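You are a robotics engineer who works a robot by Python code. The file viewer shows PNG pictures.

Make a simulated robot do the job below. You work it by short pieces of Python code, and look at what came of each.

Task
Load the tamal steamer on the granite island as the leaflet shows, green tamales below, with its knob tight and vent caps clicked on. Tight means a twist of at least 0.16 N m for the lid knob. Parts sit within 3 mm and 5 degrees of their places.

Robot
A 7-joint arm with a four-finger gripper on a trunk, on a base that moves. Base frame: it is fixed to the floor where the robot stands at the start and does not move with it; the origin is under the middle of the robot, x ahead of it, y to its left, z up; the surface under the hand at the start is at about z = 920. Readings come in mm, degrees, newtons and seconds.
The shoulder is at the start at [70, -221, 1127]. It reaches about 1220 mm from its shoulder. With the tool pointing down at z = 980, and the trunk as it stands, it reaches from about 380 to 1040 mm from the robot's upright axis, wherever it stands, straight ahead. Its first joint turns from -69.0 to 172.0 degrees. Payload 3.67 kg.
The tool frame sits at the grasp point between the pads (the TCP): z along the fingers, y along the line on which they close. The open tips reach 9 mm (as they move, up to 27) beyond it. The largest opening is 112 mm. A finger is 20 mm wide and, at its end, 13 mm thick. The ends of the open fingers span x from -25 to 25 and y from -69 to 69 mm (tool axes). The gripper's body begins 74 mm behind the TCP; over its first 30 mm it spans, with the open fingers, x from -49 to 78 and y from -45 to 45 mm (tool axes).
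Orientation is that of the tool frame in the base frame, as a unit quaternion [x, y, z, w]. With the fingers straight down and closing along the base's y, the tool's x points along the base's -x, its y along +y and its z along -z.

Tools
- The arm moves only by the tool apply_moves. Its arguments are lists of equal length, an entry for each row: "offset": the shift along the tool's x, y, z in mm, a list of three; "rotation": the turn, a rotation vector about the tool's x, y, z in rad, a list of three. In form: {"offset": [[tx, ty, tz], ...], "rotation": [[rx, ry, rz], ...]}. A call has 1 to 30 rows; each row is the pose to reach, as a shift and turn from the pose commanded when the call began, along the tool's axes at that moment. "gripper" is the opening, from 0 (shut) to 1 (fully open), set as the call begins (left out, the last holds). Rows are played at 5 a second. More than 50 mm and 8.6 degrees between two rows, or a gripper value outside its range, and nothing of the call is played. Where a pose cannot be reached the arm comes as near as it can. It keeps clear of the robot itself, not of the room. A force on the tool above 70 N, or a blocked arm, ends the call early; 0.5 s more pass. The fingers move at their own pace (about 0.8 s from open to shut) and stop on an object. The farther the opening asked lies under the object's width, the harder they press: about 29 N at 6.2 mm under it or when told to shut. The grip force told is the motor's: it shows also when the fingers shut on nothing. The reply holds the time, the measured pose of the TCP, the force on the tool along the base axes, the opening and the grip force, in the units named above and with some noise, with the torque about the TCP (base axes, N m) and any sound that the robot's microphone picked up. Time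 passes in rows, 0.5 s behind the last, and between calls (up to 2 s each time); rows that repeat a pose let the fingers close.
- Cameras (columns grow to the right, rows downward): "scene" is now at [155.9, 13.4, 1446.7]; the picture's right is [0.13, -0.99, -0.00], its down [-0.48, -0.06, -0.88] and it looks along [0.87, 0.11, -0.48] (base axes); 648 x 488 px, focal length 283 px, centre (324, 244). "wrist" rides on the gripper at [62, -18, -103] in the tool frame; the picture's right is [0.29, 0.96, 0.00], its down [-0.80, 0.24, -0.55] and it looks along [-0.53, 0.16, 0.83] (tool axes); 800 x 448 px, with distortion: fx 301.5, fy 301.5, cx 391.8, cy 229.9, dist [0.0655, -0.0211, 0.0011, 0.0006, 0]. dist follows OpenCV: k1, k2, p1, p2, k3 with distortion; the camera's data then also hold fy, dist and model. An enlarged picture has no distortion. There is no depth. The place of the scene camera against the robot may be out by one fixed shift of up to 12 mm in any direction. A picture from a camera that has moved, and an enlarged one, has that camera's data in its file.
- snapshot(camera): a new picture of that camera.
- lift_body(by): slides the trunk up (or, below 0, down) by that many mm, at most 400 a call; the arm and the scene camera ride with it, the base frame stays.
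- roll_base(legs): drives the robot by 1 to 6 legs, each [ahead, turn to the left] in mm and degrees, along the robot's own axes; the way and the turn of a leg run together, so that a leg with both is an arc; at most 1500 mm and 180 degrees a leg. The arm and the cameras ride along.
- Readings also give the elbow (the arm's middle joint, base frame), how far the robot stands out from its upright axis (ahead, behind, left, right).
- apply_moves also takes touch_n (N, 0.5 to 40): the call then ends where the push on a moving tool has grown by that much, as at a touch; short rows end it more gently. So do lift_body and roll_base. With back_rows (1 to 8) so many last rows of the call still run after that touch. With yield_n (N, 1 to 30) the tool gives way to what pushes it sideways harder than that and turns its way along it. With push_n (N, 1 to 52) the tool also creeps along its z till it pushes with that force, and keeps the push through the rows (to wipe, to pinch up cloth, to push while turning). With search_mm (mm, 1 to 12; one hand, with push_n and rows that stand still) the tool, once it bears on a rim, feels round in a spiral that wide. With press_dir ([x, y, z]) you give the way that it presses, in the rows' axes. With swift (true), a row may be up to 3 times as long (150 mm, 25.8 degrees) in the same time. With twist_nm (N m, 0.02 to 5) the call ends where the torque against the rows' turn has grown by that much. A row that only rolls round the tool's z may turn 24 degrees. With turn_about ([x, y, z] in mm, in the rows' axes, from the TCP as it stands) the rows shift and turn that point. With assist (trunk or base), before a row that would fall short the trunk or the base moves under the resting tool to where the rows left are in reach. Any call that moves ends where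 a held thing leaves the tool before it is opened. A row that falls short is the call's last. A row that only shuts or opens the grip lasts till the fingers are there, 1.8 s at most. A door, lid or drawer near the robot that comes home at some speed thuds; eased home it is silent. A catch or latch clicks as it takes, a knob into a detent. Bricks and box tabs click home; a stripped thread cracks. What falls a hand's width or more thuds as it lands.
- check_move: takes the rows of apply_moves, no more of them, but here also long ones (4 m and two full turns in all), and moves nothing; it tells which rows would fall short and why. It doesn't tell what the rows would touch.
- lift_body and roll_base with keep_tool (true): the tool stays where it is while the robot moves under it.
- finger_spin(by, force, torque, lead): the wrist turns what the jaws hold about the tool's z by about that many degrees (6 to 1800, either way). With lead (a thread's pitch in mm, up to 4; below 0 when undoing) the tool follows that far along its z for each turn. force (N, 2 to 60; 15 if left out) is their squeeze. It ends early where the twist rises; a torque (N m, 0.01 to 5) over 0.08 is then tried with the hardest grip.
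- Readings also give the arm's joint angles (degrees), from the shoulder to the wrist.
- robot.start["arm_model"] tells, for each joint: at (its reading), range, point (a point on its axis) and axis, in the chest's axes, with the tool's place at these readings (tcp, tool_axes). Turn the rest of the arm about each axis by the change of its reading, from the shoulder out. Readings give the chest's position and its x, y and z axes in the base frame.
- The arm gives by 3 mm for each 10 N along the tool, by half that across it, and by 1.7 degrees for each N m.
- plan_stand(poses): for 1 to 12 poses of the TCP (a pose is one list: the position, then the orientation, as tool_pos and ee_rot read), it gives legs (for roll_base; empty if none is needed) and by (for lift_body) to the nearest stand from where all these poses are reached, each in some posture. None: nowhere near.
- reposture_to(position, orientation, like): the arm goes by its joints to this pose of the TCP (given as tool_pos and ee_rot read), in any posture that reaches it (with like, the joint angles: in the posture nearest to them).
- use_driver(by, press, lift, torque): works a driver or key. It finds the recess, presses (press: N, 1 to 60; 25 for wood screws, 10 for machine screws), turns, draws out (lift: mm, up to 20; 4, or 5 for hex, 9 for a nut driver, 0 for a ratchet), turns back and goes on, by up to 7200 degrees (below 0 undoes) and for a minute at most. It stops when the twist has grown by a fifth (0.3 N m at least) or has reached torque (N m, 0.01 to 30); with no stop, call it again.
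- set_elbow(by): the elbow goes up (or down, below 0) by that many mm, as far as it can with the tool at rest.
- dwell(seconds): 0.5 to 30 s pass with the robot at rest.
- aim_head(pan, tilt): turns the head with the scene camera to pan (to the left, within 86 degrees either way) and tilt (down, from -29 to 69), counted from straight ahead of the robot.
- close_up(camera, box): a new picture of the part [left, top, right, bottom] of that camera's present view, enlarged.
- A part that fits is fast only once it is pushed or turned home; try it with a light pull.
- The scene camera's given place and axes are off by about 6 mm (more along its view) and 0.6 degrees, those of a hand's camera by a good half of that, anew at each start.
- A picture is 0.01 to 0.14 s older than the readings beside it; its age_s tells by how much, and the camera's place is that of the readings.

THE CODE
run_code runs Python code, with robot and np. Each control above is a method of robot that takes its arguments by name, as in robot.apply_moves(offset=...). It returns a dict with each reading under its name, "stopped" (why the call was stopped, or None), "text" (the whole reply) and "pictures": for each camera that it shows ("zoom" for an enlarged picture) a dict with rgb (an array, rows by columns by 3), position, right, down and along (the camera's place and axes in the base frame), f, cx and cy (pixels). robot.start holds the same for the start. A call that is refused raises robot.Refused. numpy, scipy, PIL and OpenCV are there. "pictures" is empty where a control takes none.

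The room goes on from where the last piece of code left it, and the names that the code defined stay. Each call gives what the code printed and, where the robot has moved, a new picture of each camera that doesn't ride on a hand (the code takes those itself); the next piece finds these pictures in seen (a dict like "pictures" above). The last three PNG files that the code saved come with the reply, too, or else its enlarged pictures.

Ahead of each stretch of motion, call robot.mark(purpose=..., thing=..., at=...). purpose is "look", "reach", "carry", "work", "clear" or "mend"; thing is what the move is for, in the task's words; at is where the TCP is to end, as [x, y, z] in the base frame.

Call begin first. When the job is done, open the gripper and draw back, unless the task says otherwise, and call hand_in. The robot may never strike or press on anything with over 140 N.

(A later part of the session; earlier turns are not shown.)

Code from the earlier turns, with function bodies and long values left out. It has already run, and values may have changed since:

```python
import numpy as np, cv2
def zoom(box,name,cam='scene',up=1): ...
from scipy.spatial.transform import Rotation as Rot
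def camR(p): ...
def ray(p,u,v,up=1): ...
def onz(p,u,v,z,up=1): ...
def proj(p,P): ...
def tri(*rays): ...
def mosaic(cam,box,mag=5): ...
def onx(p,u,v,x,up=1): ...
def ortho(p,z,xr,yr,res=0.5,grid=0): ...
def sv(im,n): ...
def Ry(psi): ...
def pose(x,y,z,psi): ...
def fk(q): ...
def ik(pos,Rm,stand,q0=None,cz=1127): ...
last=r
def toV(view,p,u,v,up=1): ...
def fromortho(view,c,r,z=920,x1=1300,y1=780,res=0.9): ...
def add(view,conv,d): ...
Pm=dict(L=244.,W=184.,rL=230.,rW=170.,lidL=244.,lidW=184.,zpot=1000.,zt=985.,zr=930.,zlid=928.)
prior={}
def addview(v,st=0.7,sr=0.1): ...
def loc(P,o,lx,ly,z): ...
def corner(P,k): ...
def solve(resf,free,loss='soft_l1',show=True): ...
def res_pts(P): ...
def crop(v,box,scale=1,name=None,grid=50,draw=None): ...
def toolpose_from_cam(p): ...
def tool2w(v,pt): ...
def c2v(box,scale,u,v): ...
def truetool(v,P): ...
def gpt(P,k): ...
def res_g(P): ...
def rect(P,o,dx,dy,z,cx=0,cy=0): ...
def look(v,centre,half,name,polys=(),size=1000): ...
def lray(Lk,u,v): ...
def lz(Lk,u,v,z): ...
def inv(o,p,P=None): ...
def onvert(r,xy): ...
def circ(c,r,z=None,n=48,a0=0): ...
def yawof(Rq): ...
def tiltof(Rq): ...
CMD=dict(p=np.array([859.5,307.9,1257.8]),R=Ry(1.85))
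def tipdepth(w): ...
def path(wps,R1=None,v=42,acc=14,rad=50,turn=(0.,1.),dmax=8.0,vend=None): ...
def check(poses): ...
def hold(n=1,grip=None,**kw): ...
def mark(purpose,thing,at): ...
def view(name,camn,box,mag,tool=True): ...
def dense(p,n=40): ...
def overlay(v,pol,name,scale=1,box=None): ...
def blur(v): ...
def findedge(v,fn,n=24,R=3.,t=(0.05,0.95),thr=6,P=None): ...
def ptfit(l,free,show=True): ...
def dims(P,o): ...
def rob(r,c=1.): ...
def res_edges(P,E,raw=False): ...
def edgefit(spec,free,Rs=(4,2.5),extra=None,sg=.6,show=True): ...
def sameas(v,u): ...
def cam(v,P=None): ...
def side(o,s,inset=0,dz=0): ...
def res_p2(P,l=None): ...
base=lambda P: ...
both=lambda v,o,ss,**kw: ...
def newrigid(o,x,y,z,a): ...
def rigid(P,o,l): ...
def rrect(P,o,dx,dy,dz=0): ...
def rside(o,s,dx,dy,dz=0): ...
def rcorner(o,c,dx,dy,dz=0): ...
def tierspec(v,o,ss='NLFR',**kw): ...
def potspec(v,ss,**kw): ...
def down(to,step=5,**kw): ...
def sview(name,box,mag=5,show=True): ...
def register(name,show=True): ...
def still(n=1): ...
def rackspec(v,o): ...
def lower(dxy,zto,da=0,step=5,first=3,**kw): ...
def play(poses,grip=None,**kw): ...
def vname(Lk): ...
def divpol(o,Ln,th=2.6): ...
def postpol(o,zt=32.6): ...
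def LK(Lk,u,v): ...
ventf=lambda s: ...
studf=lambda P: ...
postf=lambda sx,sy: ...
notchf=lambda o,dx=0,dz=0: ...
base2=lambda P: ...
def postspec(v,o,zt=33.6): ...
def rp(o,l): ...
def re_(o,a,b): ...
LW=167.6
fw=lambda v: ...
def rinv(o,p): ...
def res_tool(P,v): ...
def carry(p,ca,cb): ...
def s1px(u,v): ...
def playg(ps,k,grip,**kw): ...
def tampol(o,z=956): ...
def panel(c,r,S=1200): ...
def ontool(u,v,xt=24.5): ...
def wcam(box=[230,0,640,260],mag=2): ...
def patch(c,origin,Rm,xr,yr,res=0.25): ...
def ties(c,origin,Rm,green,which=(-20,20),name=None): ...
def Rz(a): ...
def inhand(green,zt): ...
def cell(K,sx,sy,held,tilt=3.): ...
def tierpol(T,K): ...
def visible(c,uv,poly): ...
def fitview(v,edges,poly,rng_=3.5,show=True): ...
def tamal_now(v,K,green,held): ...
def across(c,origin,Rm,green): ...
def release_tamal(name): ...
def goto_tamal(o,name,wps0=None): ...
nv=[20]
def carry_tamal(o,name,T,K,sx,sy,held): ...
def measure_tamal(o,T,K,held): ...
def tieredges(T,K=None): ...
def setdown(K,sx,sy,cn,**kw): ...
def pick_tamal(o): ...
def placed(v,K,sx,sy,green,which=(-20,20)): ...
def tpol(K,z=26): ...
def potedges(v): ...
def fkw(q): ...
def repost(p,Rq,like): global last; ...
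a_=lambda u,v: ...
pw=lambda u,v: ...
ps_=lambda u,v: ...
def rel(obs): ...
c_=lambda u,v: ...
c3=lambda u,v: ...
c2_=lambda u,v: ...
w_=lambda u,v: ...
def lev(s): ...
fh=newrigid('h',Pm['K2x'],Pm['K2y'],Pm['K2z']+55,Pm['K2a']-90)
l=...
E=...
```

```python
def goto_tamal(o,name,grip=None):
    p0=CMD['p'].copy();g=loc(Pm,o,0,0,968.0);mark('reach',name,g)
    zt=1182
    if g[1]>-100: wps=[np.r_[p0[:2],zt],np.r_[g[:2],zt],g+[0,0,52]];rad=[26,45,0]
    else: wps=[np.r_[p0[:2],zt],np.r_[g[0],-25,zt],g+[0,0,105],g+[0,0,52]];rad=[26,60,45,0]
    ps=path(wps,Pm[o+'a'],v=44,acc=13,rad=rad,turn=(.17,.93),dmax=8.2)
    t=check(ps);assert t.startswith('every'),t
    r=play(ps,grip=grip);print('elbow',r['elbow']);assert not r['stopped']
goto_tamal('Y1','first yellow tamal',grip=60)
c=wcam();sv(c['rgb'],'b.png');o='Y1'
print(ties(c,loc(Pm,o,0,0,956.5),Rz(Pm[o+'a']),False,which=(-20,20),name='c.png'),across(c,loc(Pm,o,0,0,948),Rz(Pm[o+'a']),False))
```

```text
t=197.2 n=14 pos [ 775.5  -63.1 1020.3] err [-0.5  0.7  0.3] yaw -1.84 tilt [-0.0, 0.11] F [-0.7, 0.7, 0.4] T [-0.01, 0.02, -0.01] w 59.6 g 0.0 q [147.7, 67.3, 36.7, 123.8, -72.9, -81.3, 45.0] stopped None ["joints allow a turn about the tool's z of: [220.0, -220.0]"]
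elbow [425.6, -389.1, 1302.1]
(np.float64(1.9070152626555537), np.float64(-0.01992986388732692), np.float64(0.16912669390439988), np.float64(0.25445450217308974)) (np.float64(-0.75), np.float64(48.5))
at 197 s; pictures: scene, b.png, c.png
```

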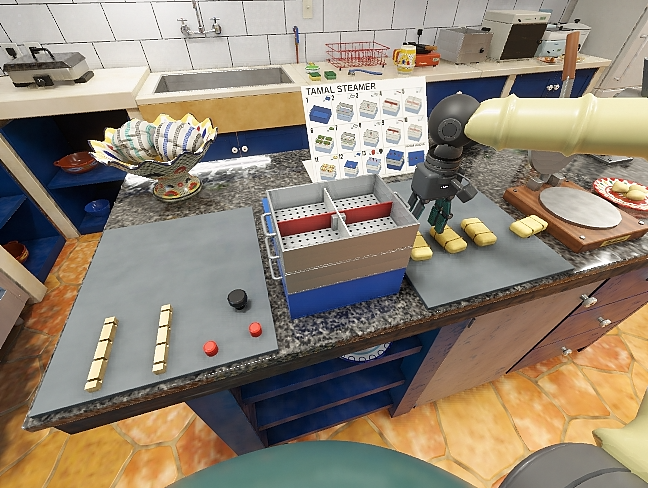

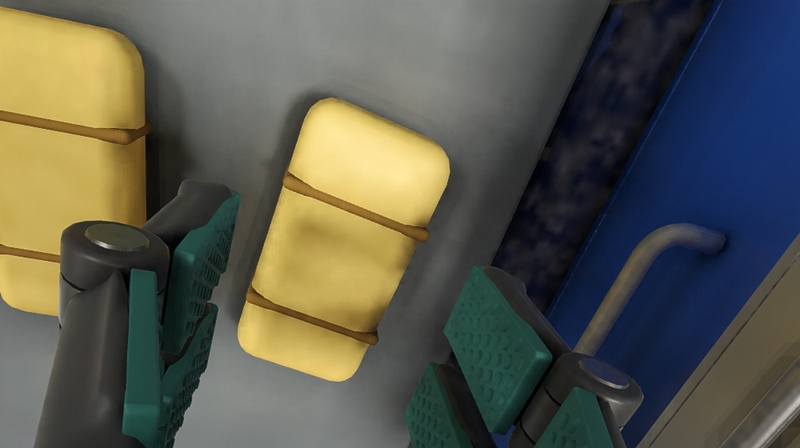

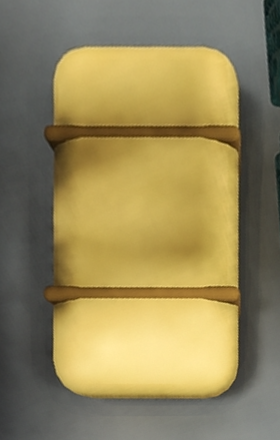

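```python
def pick_tamal(o):
    green=o[0]=='G';c=wcam();sv(c['rgb'],'b.png');t=ties(c,loc(Pm,o,0,0,956.5),Rz(Pm[o+'a']),green,which=(-20,20));ac=across(c,loc(Pm,o,0,0,948),Rz(Pm[o+'a']),green)
    print(o,'ties',np.round(t,2).tolist(),'across',np.round(ac,1).tolist())
    assert abs(t[0])<3.5 and abs(t[1])<3 and t[2]>.1 and t[3]<1.2 and abs(ac[0])<3.5 and 41<ac[1]<51,'not where expected'
    g=loc(Pm,o,0,0,967.6)+[-0.5,-1,0]
    r=play(path([g],v=24,acc=10,vend=7),grip=66);z1=r['tool_pos'][2];assert not r['stopped']
    r=hold(1,grip=42.5);assert 43<r['width']<49 and r['grasp_force']>4
    return inhand(green,np.mean([z1,r['tool_pos'][2],g[2]+1.3])-956.5)
def cell(K,sx,sy,held,tilt=4.5):
    Rt=Rot.from_rotvec(Rz(Pm[K+'a'])[:,1]*np.radians(-sx*tilt))*Ry(Pm[K+'a']+90)
    cen=rigid(Pm,K,[sx*44.6,sy*62,14.6]);return cen-Rt.apply(held),Rt,cen
def carry_tamal(o,name,T,K,sx,sy,held):
    tgt,Rt,cen=cell(K,sx,sy,held);mark('carry',name,tgt);p0=CMD['p'].copy();zt=tgt[2]+80;hv=tgt+[-1,0,50]
    if p0[1]>-100: wps=[np.r_[p0[:2],zt],np.r_[hv[:2],zt],hv];rad=[42,28,0]
    else: wps=[p0+[0,0,80],np.r_[p0[0]*.6+hv[0]*.4,-60,zt],np.r_[hv[:2],zt],hv];rad=[45,55,28,0]
    ps=path(wps,Rt,v=44,acc=12,rad=rad,turn=(.12,.9),dmax=8.2)
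    t=check(ps);assert t.startswith('every'),t
    r=play(ps);print('elbow',r['elbow']);assert not r['stopped']
    return measure_tamal(o,T,K,held)
nv[0]=50
held=pick_tamal('Y1');print(held)
cn=carry_tamal('Y1','first yellow tamal','T2','K2',1,1,held)
```

```text
Y1 ties [1.9, 0.02, 0.17, 0.24] across [-0.8, 48.5]
t=198.6 n=6 pos [775.8 -64.9 965.3] err [ 0.3 -0.1 -2.3] yaw -1.84 tilt [-0.0, 0.23] F [-0.2, 1.0, -0.5] T [0.01, 0.01, -0.01] w 65.8 g 0.1 q [143.9, 67.7, 34.6, 124.9, -77.2, -76.9, 45.9] stopped None ["joints allow a turn about the tool's z of: [230.0, -220.0]"]
t=199.4 n=1 pos [775.8 -66.2 966.3] err [ 0.3 -1.4 -1.3] yaw -1.84 tilt [0.11, 0.23] F [0.6, 1.1, 0.6] T [0.01, 0.01, 0.0] w 48.2 g 22.9 q [144.0, 67.7, 34.6, 124.9, -77.1, -76.9, 45.9] stopped None ['mean force: [-0.06, 0.18, 0.71]', "joints allow a turn about the tool's z of: [230.0, -220.0]"]
in hand [-1.18, 0.32, 0.12, 0.35] zt 10.3
[ 1.2  0.  23.3]
t=203.8 n=20 pos [ 784.8  214.8 1154.2] err [-0.1 -0.4  0.1] yaw 94.14 tilt [4.28, 0.23] F [0.2, 0.5, -1.4] T [-0.03, 0.01, 0.02] w 48.2 g 22.1 q [139.1, 39.5, 62.3, 118.9, -58.7, -78.1, -28.7] stopped None ["joints allow a turn about the tool's z of: [240.0, -150.0]"]
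elbow [568.6, -220.3, 1439.5]
w50 delta [-0.2, 1.12, 1.06, -0.09, 0.1, -0.03] edges 31/-0.1 32/0.3 - - 12/0.1 2/-2.5 - - 57/0.2 58/-0.2
tool [ 785.2  214.9 1154.5] cmd [ 784.9  215.2 1154.1] tilt [4.37, 0.15] ties [-1.32, 0.11, 0.13, 0.27] tamal in rack frame [43.83, 61.58, 64.98]
at 204 s; pictures: scene, b.png, c.png, a.png
```

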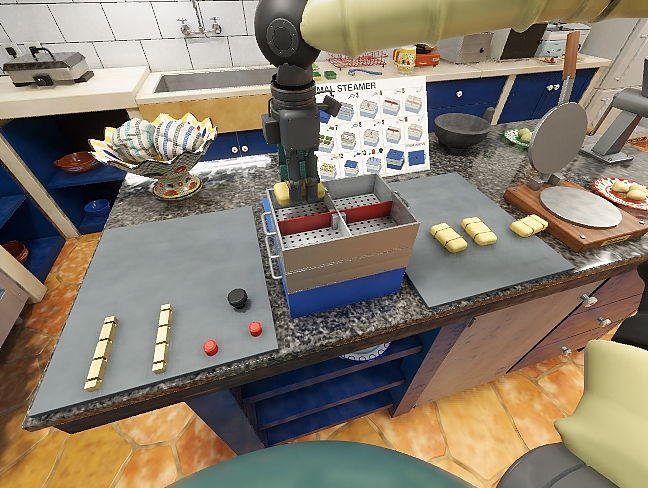

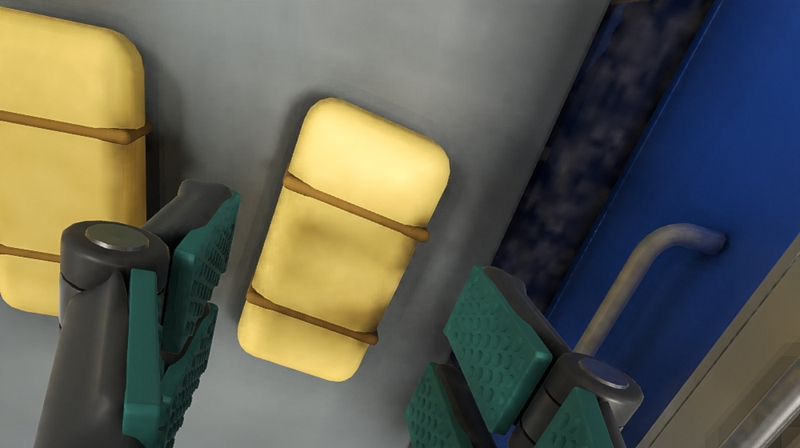

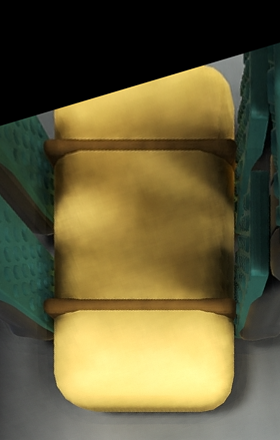

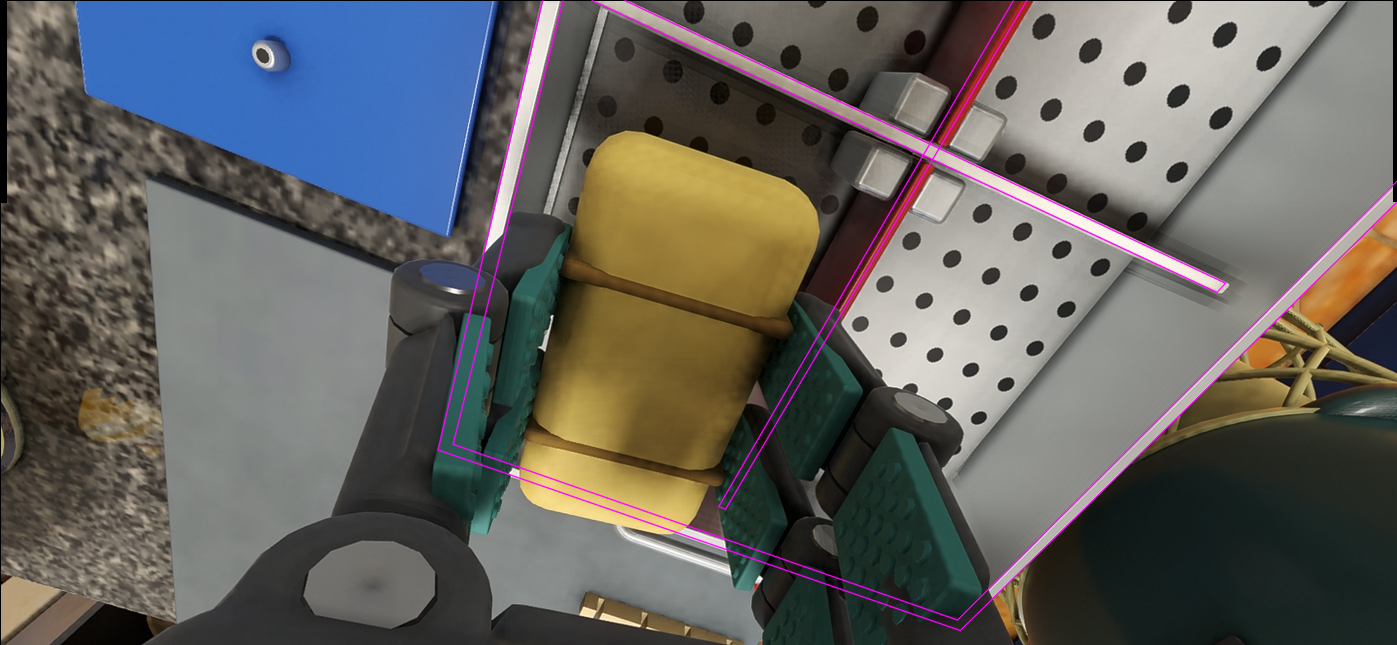

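```python
def setdown(K,sx,sy,cn,**kw):
    d=rigid(Pm,K,[sx*44.3-0.1,sy*62+0.2,14.0])-cn
    return lower(d[:2],CMD['p'][2]+d[2],first=4,touch_n=9,**kw)
r=setdown('K2',1,1,cn)
cn=measure_tamal('Y1','T2','K2',held)
```

```text
t=206.4 n=11 pos [ 785.2  215.8 1105.3] err [-0.  -0.1  2.2] yaw 94.08 tilt [4.03, 0.45] F [-1.9, -0.2, 6.1] T [0.1, 0.28, 0.03] w 48.2 g 22.2 q [136.3, 39.4, 60.3, 121.5, -62.4, -74.1, -26.7] stopped None ["joints allow a turn about the tool's z of: [260.0, -150.0]"]
w51 delta [-0.86, 0.42, 0.05, -0.03, 0.09, -0.13] edges 9/-0.5 10/0.5 - - - 9/0.0 - - 50/0.1 52/-0.7
tool [ 784.4  216.2 1104.8] cmd [ 785.2  215.9 1103.1] tilt [4.13, 0.45] ties [-1.34, 0.04, 0.11, 0.17] tamal in rack frame [43.03, 63.01, 15.34]
at 206 s; pictures: scene, a.png
```

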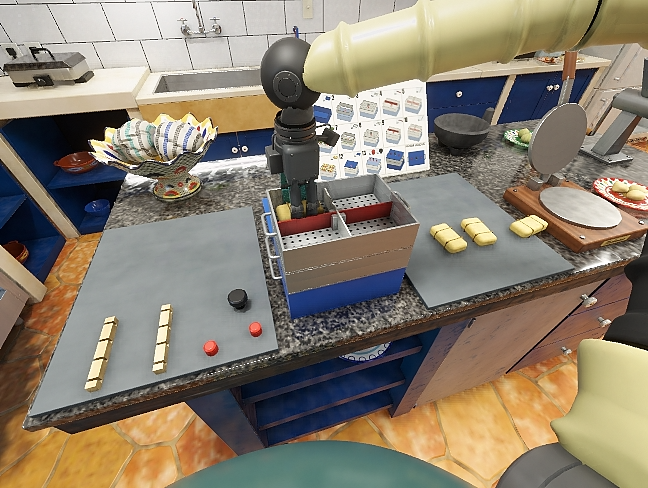

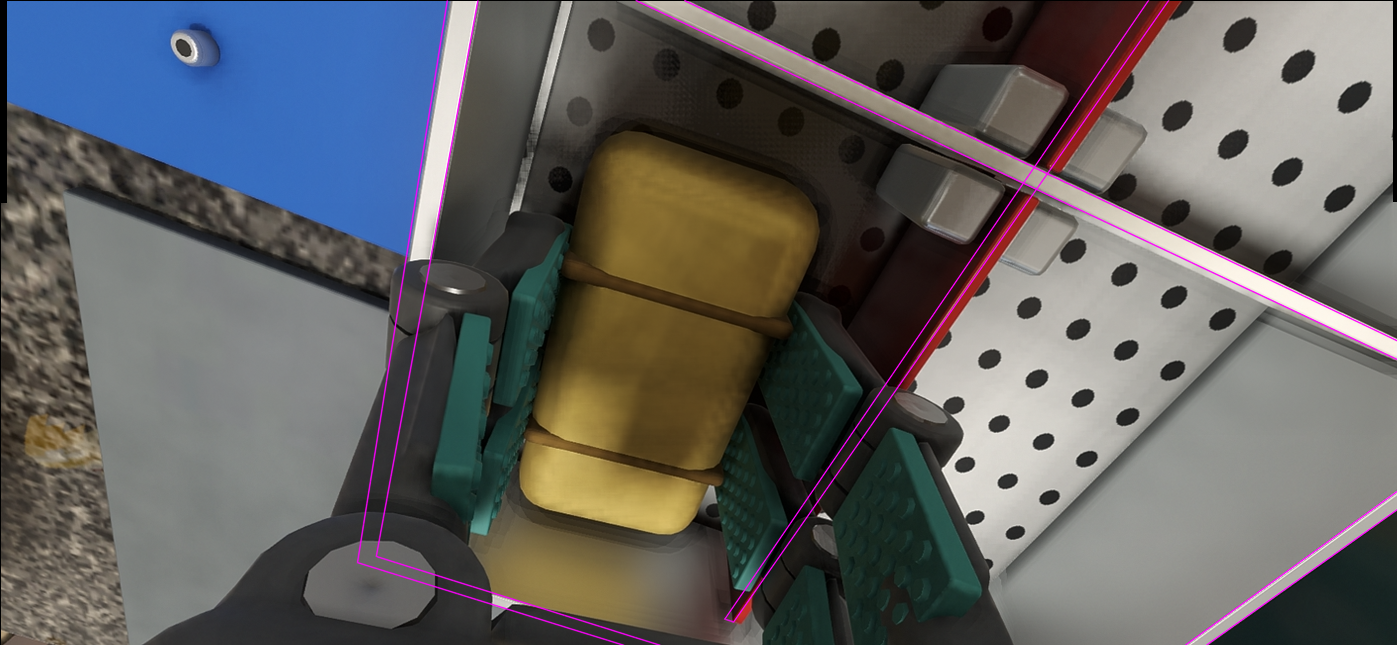

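```python
_=overlay('w51',tierpol('T2','K2')+postpol('K2',33.6),'a.png',1.6,[380,0,1250,640])
sview('s51',[250,160,430,290],5.9)
C2=look('s51',rigid(Pm,'K2',[20,62,35]),60,'b.png',tierpol('T2','K2'),size=1200)
```

```text
s51 n 37 reported [-0.4 -0.5  4.6] moved [-0.38, -0.3, 4.69] med res 0.15
at 206 s; pictures: a.png, b.png
```

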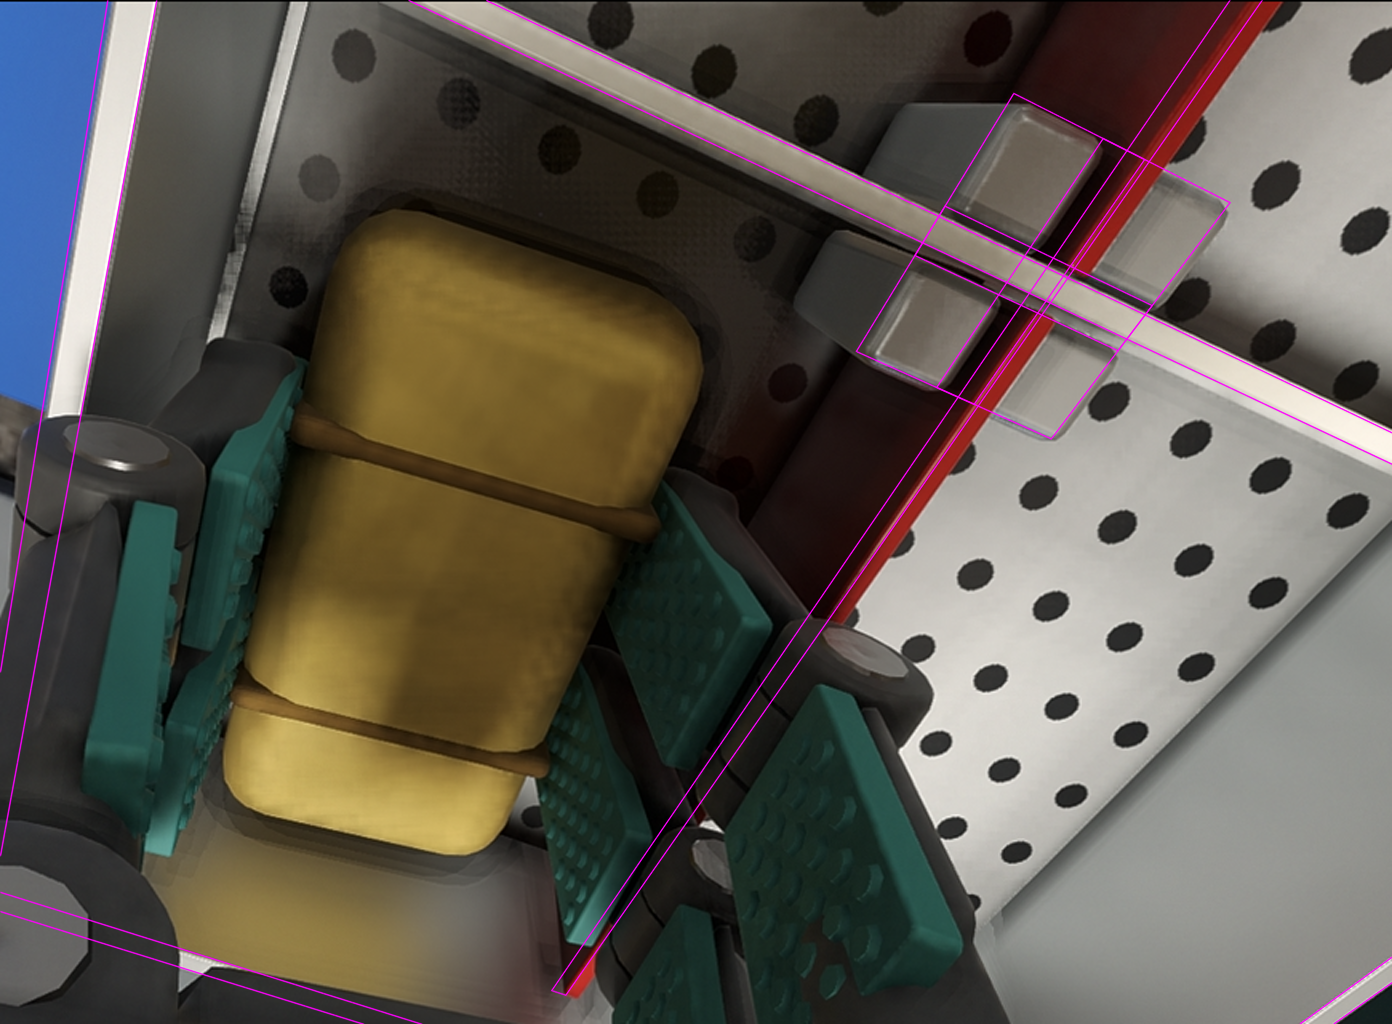

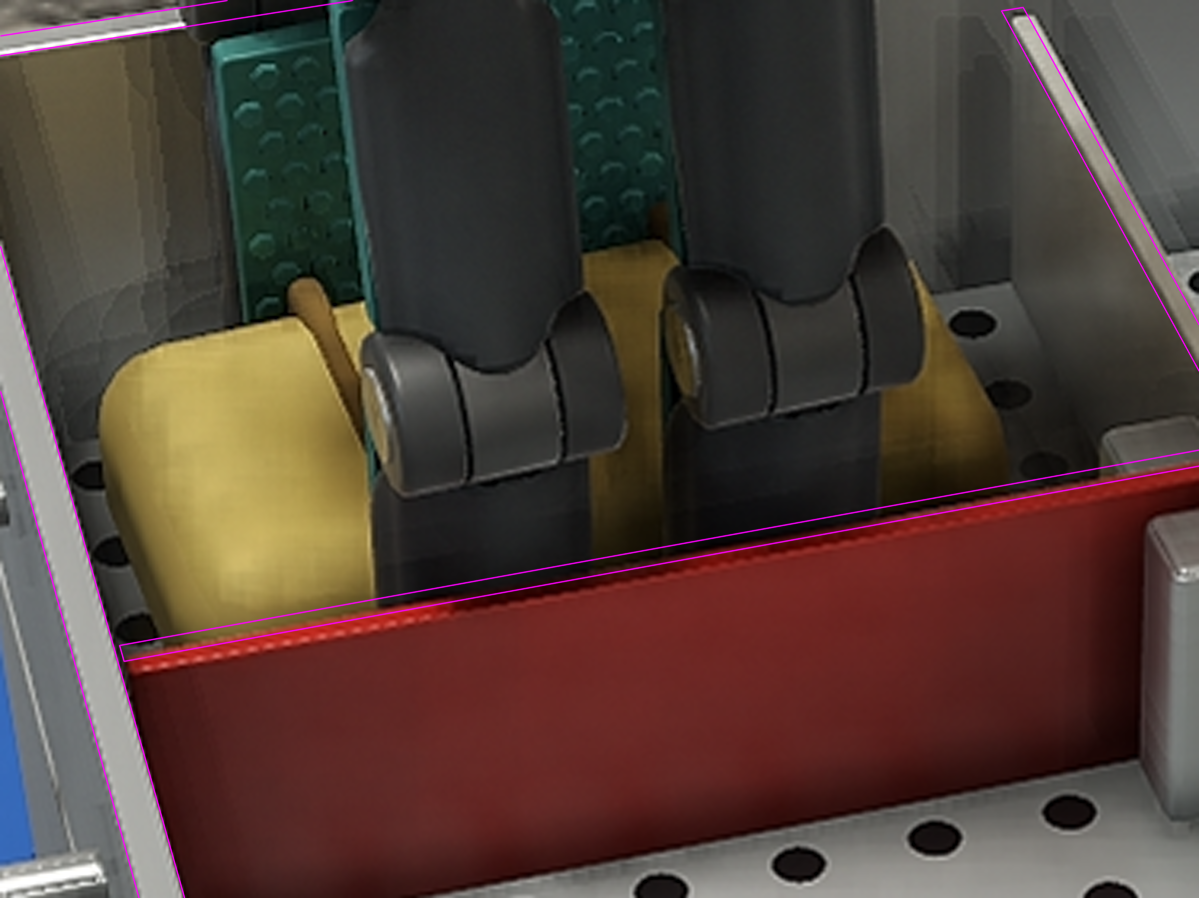

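```python
r=play([(CMD['p']+Rz(Pm['K2a'])@[1.3,-0.5,0.9],CMD['R'])])
cn=measure_tamal('Y1','T2','K2',held)
```

```text
t=206.7 n=1 pos [ 785.4  215.8 1105.3] err [-1.1  0.4  1.3] yaw 94.15 tilt [4.03, 0.45] F [-1.4, 0.9, 2.9] T [0.12, 0.19, 0.03] w 48.2 g 22.1 q [136.3, 39.4, 60.3, 121.4, -62.3, -74.1, -26.8] stopped None ["joints allow a turn about the tool's z of: [260.0, -150.0]"]
w52 delta [-0.99, 0.51, 0.14, -0.04, 0.11, -0.16] edges 9/-0.5 10/0.4 - - 9/0.1 9/-0.1 - - 50/0.1 52/-0.9
tool [ 784.5  216.3 1104.9] cmd [ 786.5  215.4 1104. ] tilt [4.06, 0.45] ties [-1.34, 0.05, 0.11, 0.17] tamal in rack frame [43.16, 63.06, 15.45]
at 207 s; pictures: scene, a.png
```

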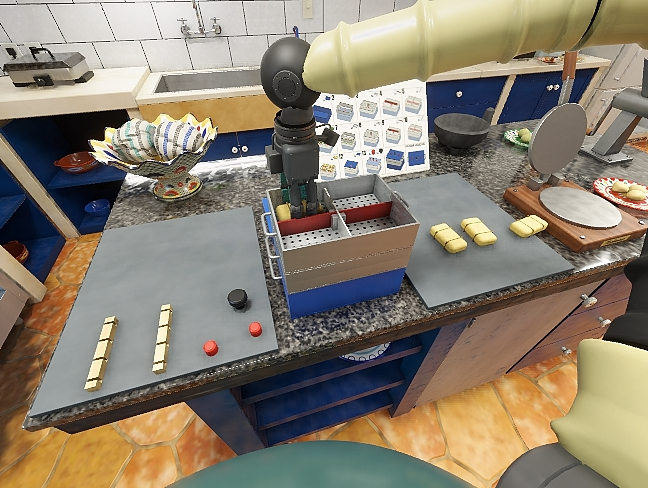

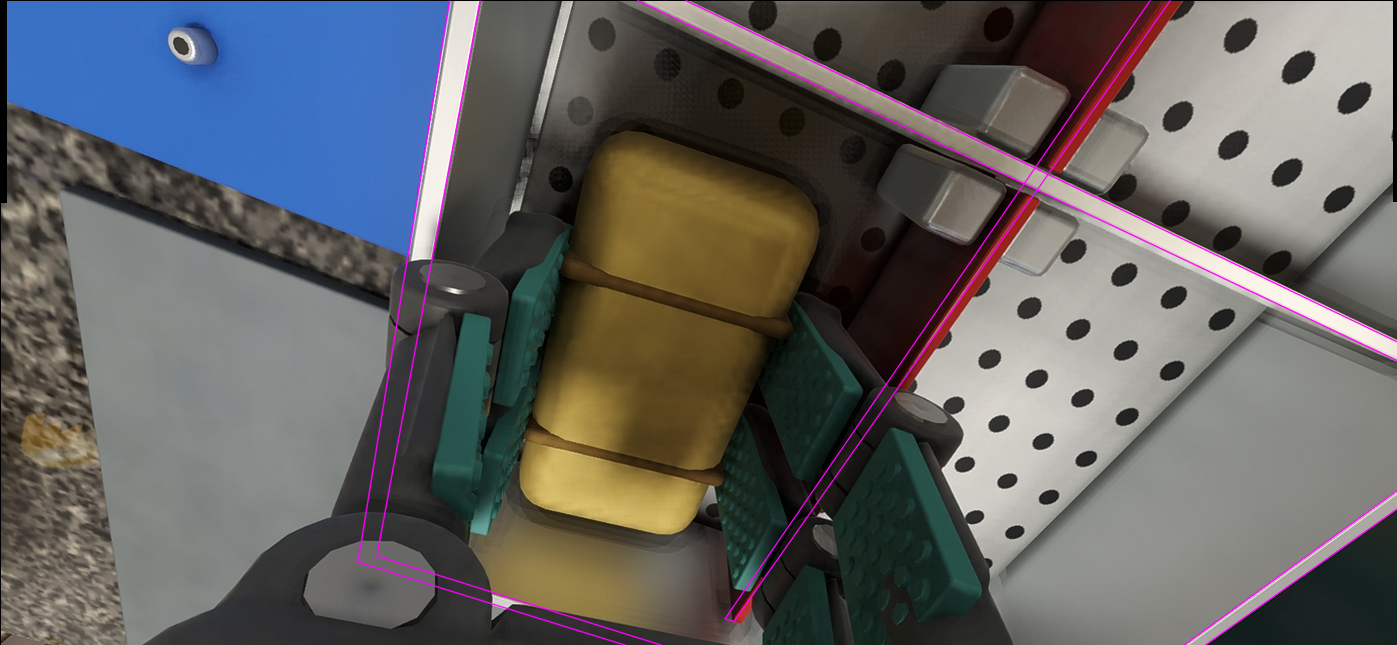

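```python
def release_tamal(name):
    mark('clear',name,CMD['p']+[0,0,70]);return hold(1,grip=last['width']+3.1)
r=release_tamal('first yellow tamal')
cn=measure_tamal('Y1','T2','K2',held)
```

```text
t=208.2 n=1 pos [ 785.6  214.8 1104.1] err [-0.9 -0.6  0.1] yaw 94.08 tilt [3.94, 0.53] F [0.7, 0.2, -0.6] T [0.02, -0.01, -0.01] w 51.4 g 0.0 q [136.3, 39.5, 60.2, 121.4, -62.2, -74.1, -26.9] stopped None ['mean force: [0.12, 0.55, -0.12]', "joints allow a turn about the tool's z of: [260.0, -150.0]"]
w53 delta [-2.45, 0.91, -0.86, -0.01, 0.09, -0.19] edges 9/-0.6 11/0.4 - - 9/0.5 9/-1.0 - - 51/0.1 52/-1.0
tool [ 784.5  215.3 1105. ] cmd [ 786.5  215.4 1104. ] tilt [3.93, 0.54] ties [-1.71, -1.97, 0.1, 0.66] tamal in rack frame [43.05, 61.81, 15.49]
at 208 s; pictures: scene, a.png
```

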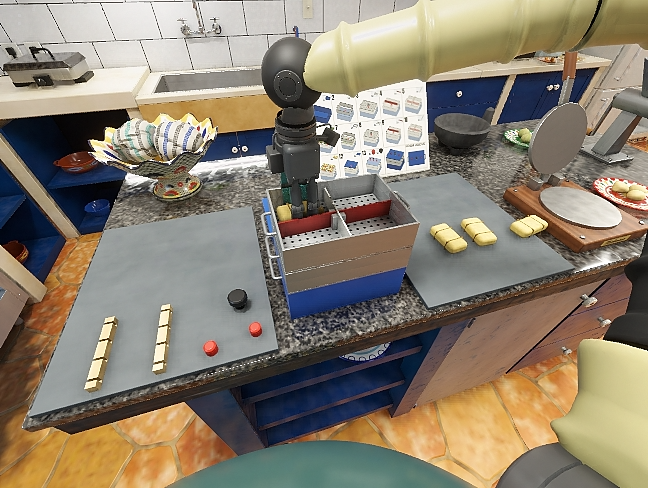

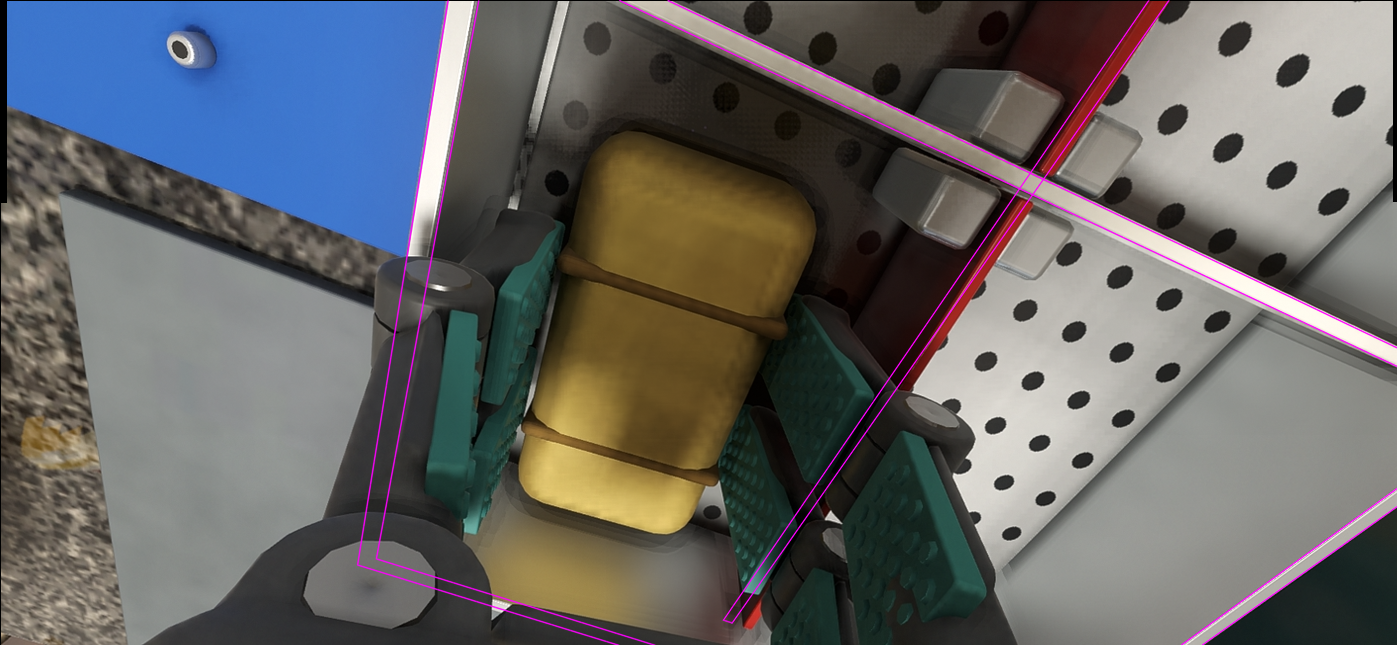

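```python
goto_tamal('Y2','second yellow tamal')
c=wcam();sv(c['rgb'],'b.png');o='Y2'
print(ties(c,loc(Pm,o,0,0,956.5),Rz(Pm[o+'a']),False,which=(-20,20)),across(c,loc(Pm,o,0,0,948),Rz(Pm[o+'a']),False))
sview('s54',[250,160,430,290],5.9)
def tampol(K,sx,sy,w=48.3): 
    return [rigid(Pm,K,[[sx*45+a*w/2,sy*62+b*45,18] for a,b in((-1,-1),(1,-1),(1,1),(-1,1),(-1,-1))])]+[rigid(Pm,K,[[sx*45-w/2,sy*62+t,26],[sx*45+w/2,sy*62+t,26]]) for t in(-20,20)]
C2=look('s54',rigid(Pm,'K2',[0,0,35]),150,'a.png',tierpol('T2','K2')+tampol('K2',1,1),size=1500)
```

```text
t=212.3 n=18 pos [ 782.6 -154.3 1020. ] err [ 0.5 -0.8  0. ] yaw 8.84 tilt [-0.1, -0.13] F [0.6, -0.2, 0.7] T [0.04, 0.01, 0.0] w 51.4 g 0.0 q [151.3, 76.0, 34.6, 118.8, -76.8, -88.8, 24.9] stopped None ["joints allow a turn about the tool's z of: [150.0, -190.0]"]
elbow [380.7, -418.4, 1246.8]
(np.float64(2.184914651315495), np.float64(0.354108685728308), np.float64(0.16513510495424272), np.float64(0.3989337534963049)) (np.float64(-1.0), np.float64(49.0))
s54 n 46 reported [ 0.2 -0.6  4.7] moved [0.13, -1.02, 4.88] med res 0.11
at 212 s; pictures: scene, b.png, a.png
```

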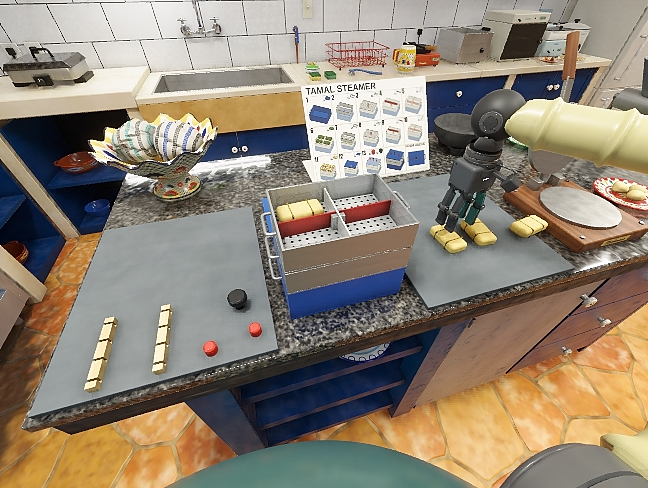

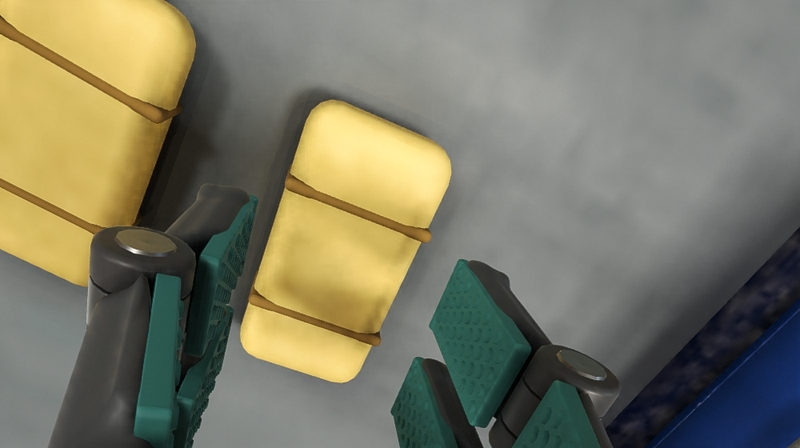

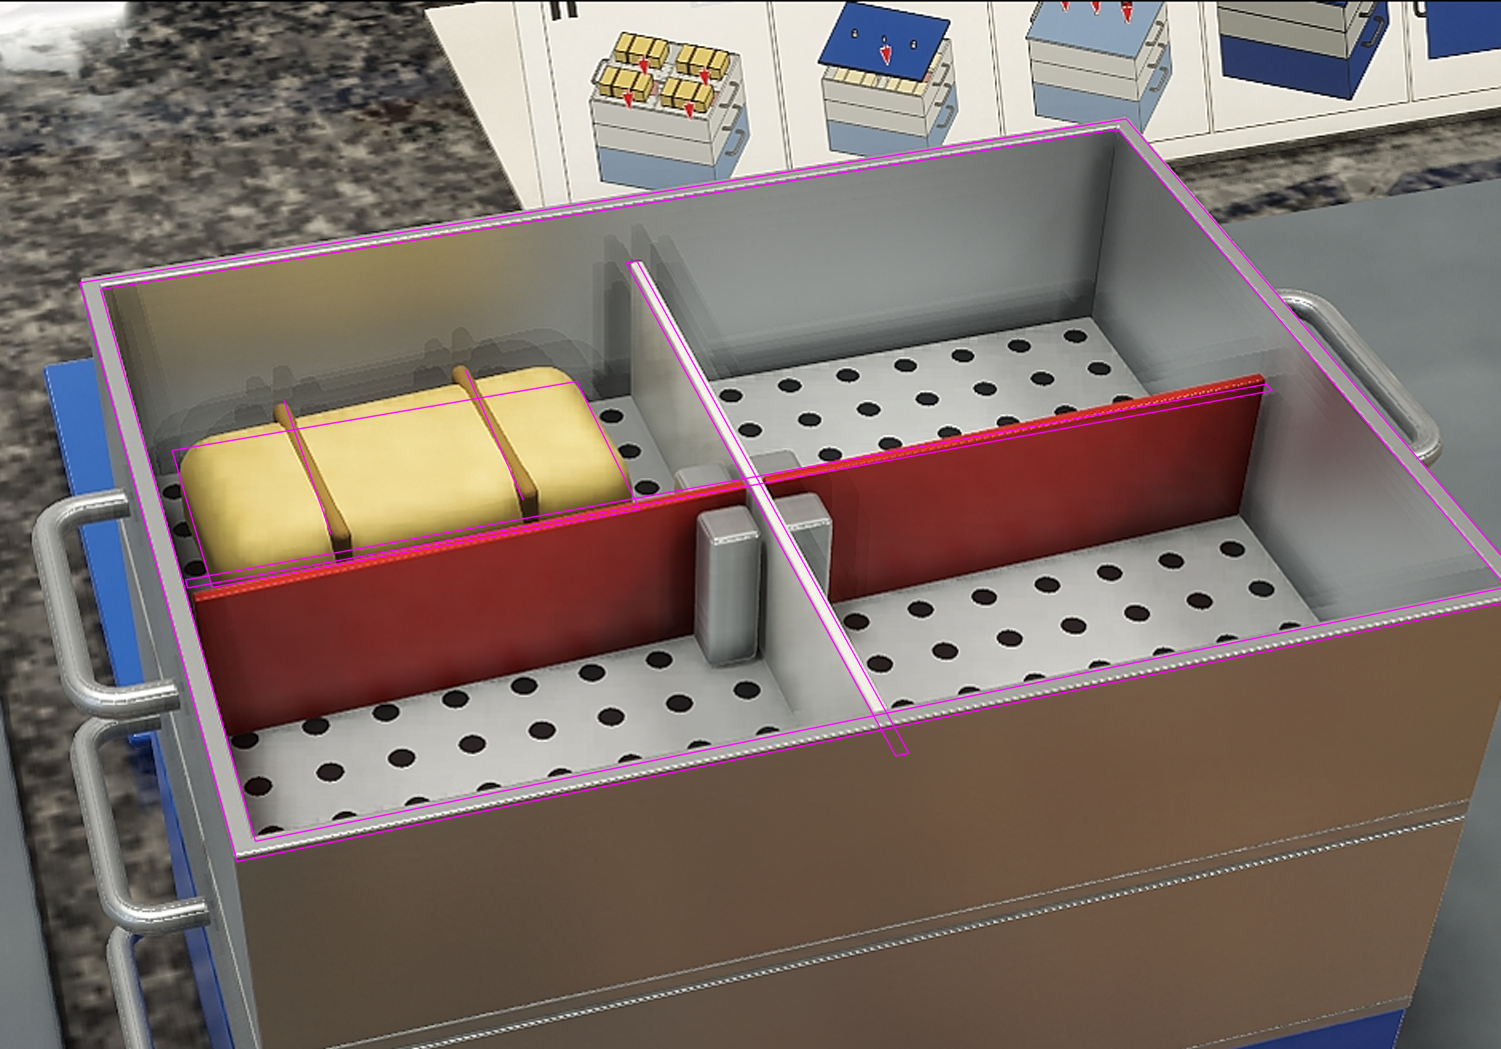

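```python
def pick_tamal(o):
    green=False;c=wcam();sv(c['rgb'],'b.png');t=ties(c,loc(Pm,o,0,0,956.5),Rz(Pm[o+'a']),green,which=(-20,20));ac=across(c,loc(Pm,o,0,0,948),Rz(Pm[o+'a']),green)
    print(o,'ties',np.round(t,2).tolist(),'across',np.round(ac,1).tolist())
    assert abs(t[0])<4 and abs(t[1])<3 and t[2]>.1 and t[3]<1.2 and abs(ac[0])<3.5 and 46<ac[1]<51.5,'not where expected'
    g=loc(Pm,o,0.8,0,969.2)+[-0.5,-0.6,0]
    r=play(path([g],v=24,acc=10,vend=7),grip=66);z1=r['tool_pos'][2];assert not r['stopped']
    r=hold(1,grip=45.0);assert 46<r['width']<51 and r['grasp_force']>4
    return inhand(green,np.mean([z1,r['tool_pos'][2],g[2]])-956.5)
held=pick_tamal('Y2');print(held)
cn=carry_tamal('Y2','second yellow tamal','T2','K2',-1,1,held)
```

```text
Y2 ties [2.18, 0.37, 0.16, 0.39] across [-1.0, 49.0]
t=213.7 n=5 pos [ 782.3 -153.7  968.2] err [-0.1  0.3 -1. ] yaw 8.84 tilt [-0.11, -0.01] F [0.3, 0.5, -0.9] T [0.01, 0.01, 0.0] w 65.7 g 0.0 q [147.7, 76.8, 33.1, 119.8, -80.2, -84.8, 25.4] stopped None ["joints allow a turn about the tool's z of: [150.0, -190.0]"]
t=214.4 n=1 pos [ 782.4 -154.3  968.3] err [-0.  -0.3 -0.9] yaw 8.84 tilt [-0.11, -0.01] F [-0.8, 1.1, 1.8] T [0.01, 0.04, 0.0] w 48.0 g 11.3 q [147.7, 76.8, 33.2, 119.7, -80.2, -84.8, 25.3] stopped None ['mean force: [-0.06, 0.3, 0.61]', "joints allow a turn about the tool's z of: [150.0, -190.0]"]
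in hand [-0.73, -0.07, 0.13, 0.28] zt 12.1
[ 0.7  0.  25.1]
t=218.5 n=19 pos [ 699.7  208.9 1154.9] err [-0.1  0.3 -0.9] yaw 94.13 tilt [-4.7, -0.02] F [0.5, 1.2, -1.2] T [-0.01, -0.01, 0.04] w 48.0 g 11.2 q [142.8, 41.3, 61.9, 125.0, -48.3, -80.2, -27.3] stopped None ["joints allow a turn about the tool's z of: [230.0, -160.0]"]
elbow [542.9, -232.4, 1449.8]
w54 delta [-2.36, -0.65, -1.1, -0.01, 0.13, 0.02] edges 16/1.1 17/-0.6 24/0.2 24/-0.6 11/0.4 17/-1.6 - - 21/0.1 3/-1.2
tool [ 699.5  208.5 1155.6] cmd [ 699.8  208.6 1155.8] tilt [-4.76, -0.23] ties [-0.75, -0.32, 0.12, 0.18] tamal in rack frame [-46.02, 62.04, 64.34]
at 219 s; pictures: scene, b.png, c.png, a.png
```

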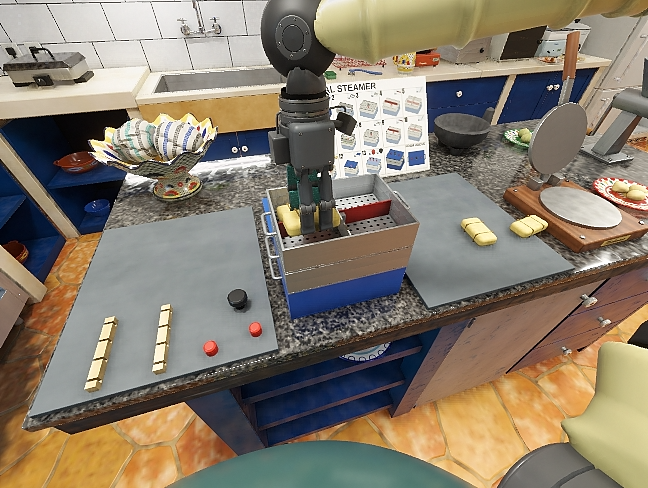

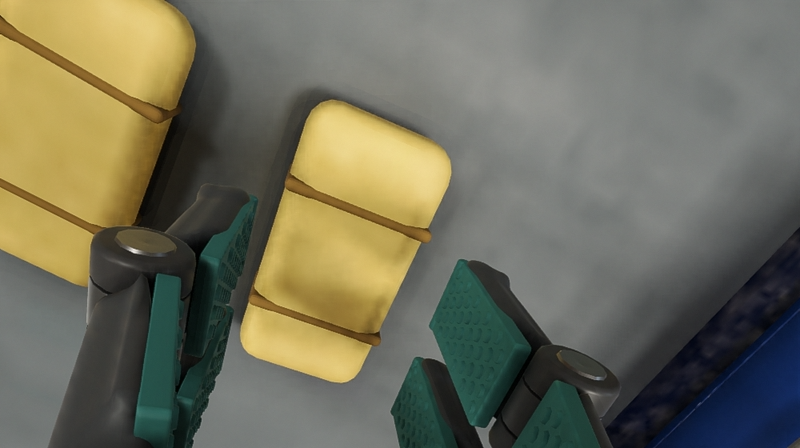

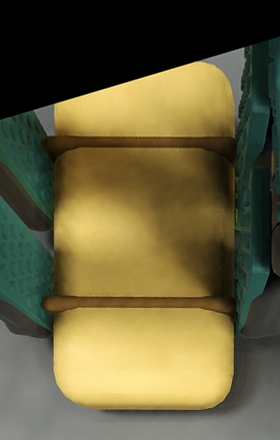

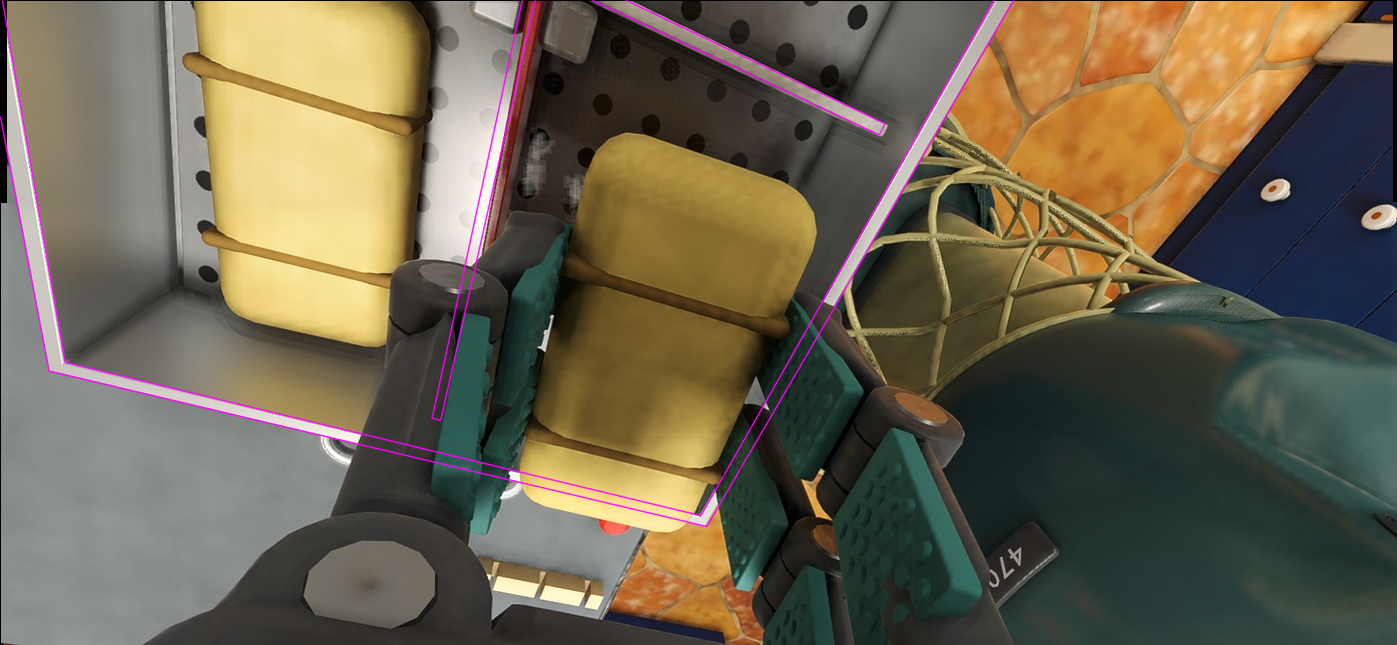

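```python
def setdown(K,sx,sy,cn,**kw):
    d=rigid(Pm,K,[sx*44.5+0.2,sy*62,14.5])-cn
    return lower(d[:2],CMD['p'][2]+d[2],first=4,touch_n=9,**kw)
r=setdown('K2',-1,1,cn)
cn=measure_tamal('Y2','T2','K2',held)
```

```text
t=221.0 n=11 pos [ 702.4  209.4 1105.5] err [ 0.9  0.7 -0.5] yaw 94.13 tilt [-4.7, -0.02] F [-0.2, 1.8, 2.4] T [0.0, -0.1, 0.05] w 48.0 g 11.8 q [139.8, 41.0, 59.9, 127.6, -52.5, -76.1, -25.6] stopped None ["joints allow a turn about the tool's z of: [240.0, -160.0]"]
w55 delta [-1.4, -0.54, 0.59, 0.05, 0.2, -0.18] edges 17/-0.2 15/0.2 13/-0.1 15/0.1 - - - - 20/-0.2 23/0.5
tool [ 700.7  209.4 1106.6] cmd [ 701.5  208.7 1106. ] tilt [-4.8, -0.29] ties [-0.65, -0.06, 0.11, 0.24] tamal in rack frame [-44.74, 62.87, 15.42]
at 221 s; pictures: scene, a.png
```

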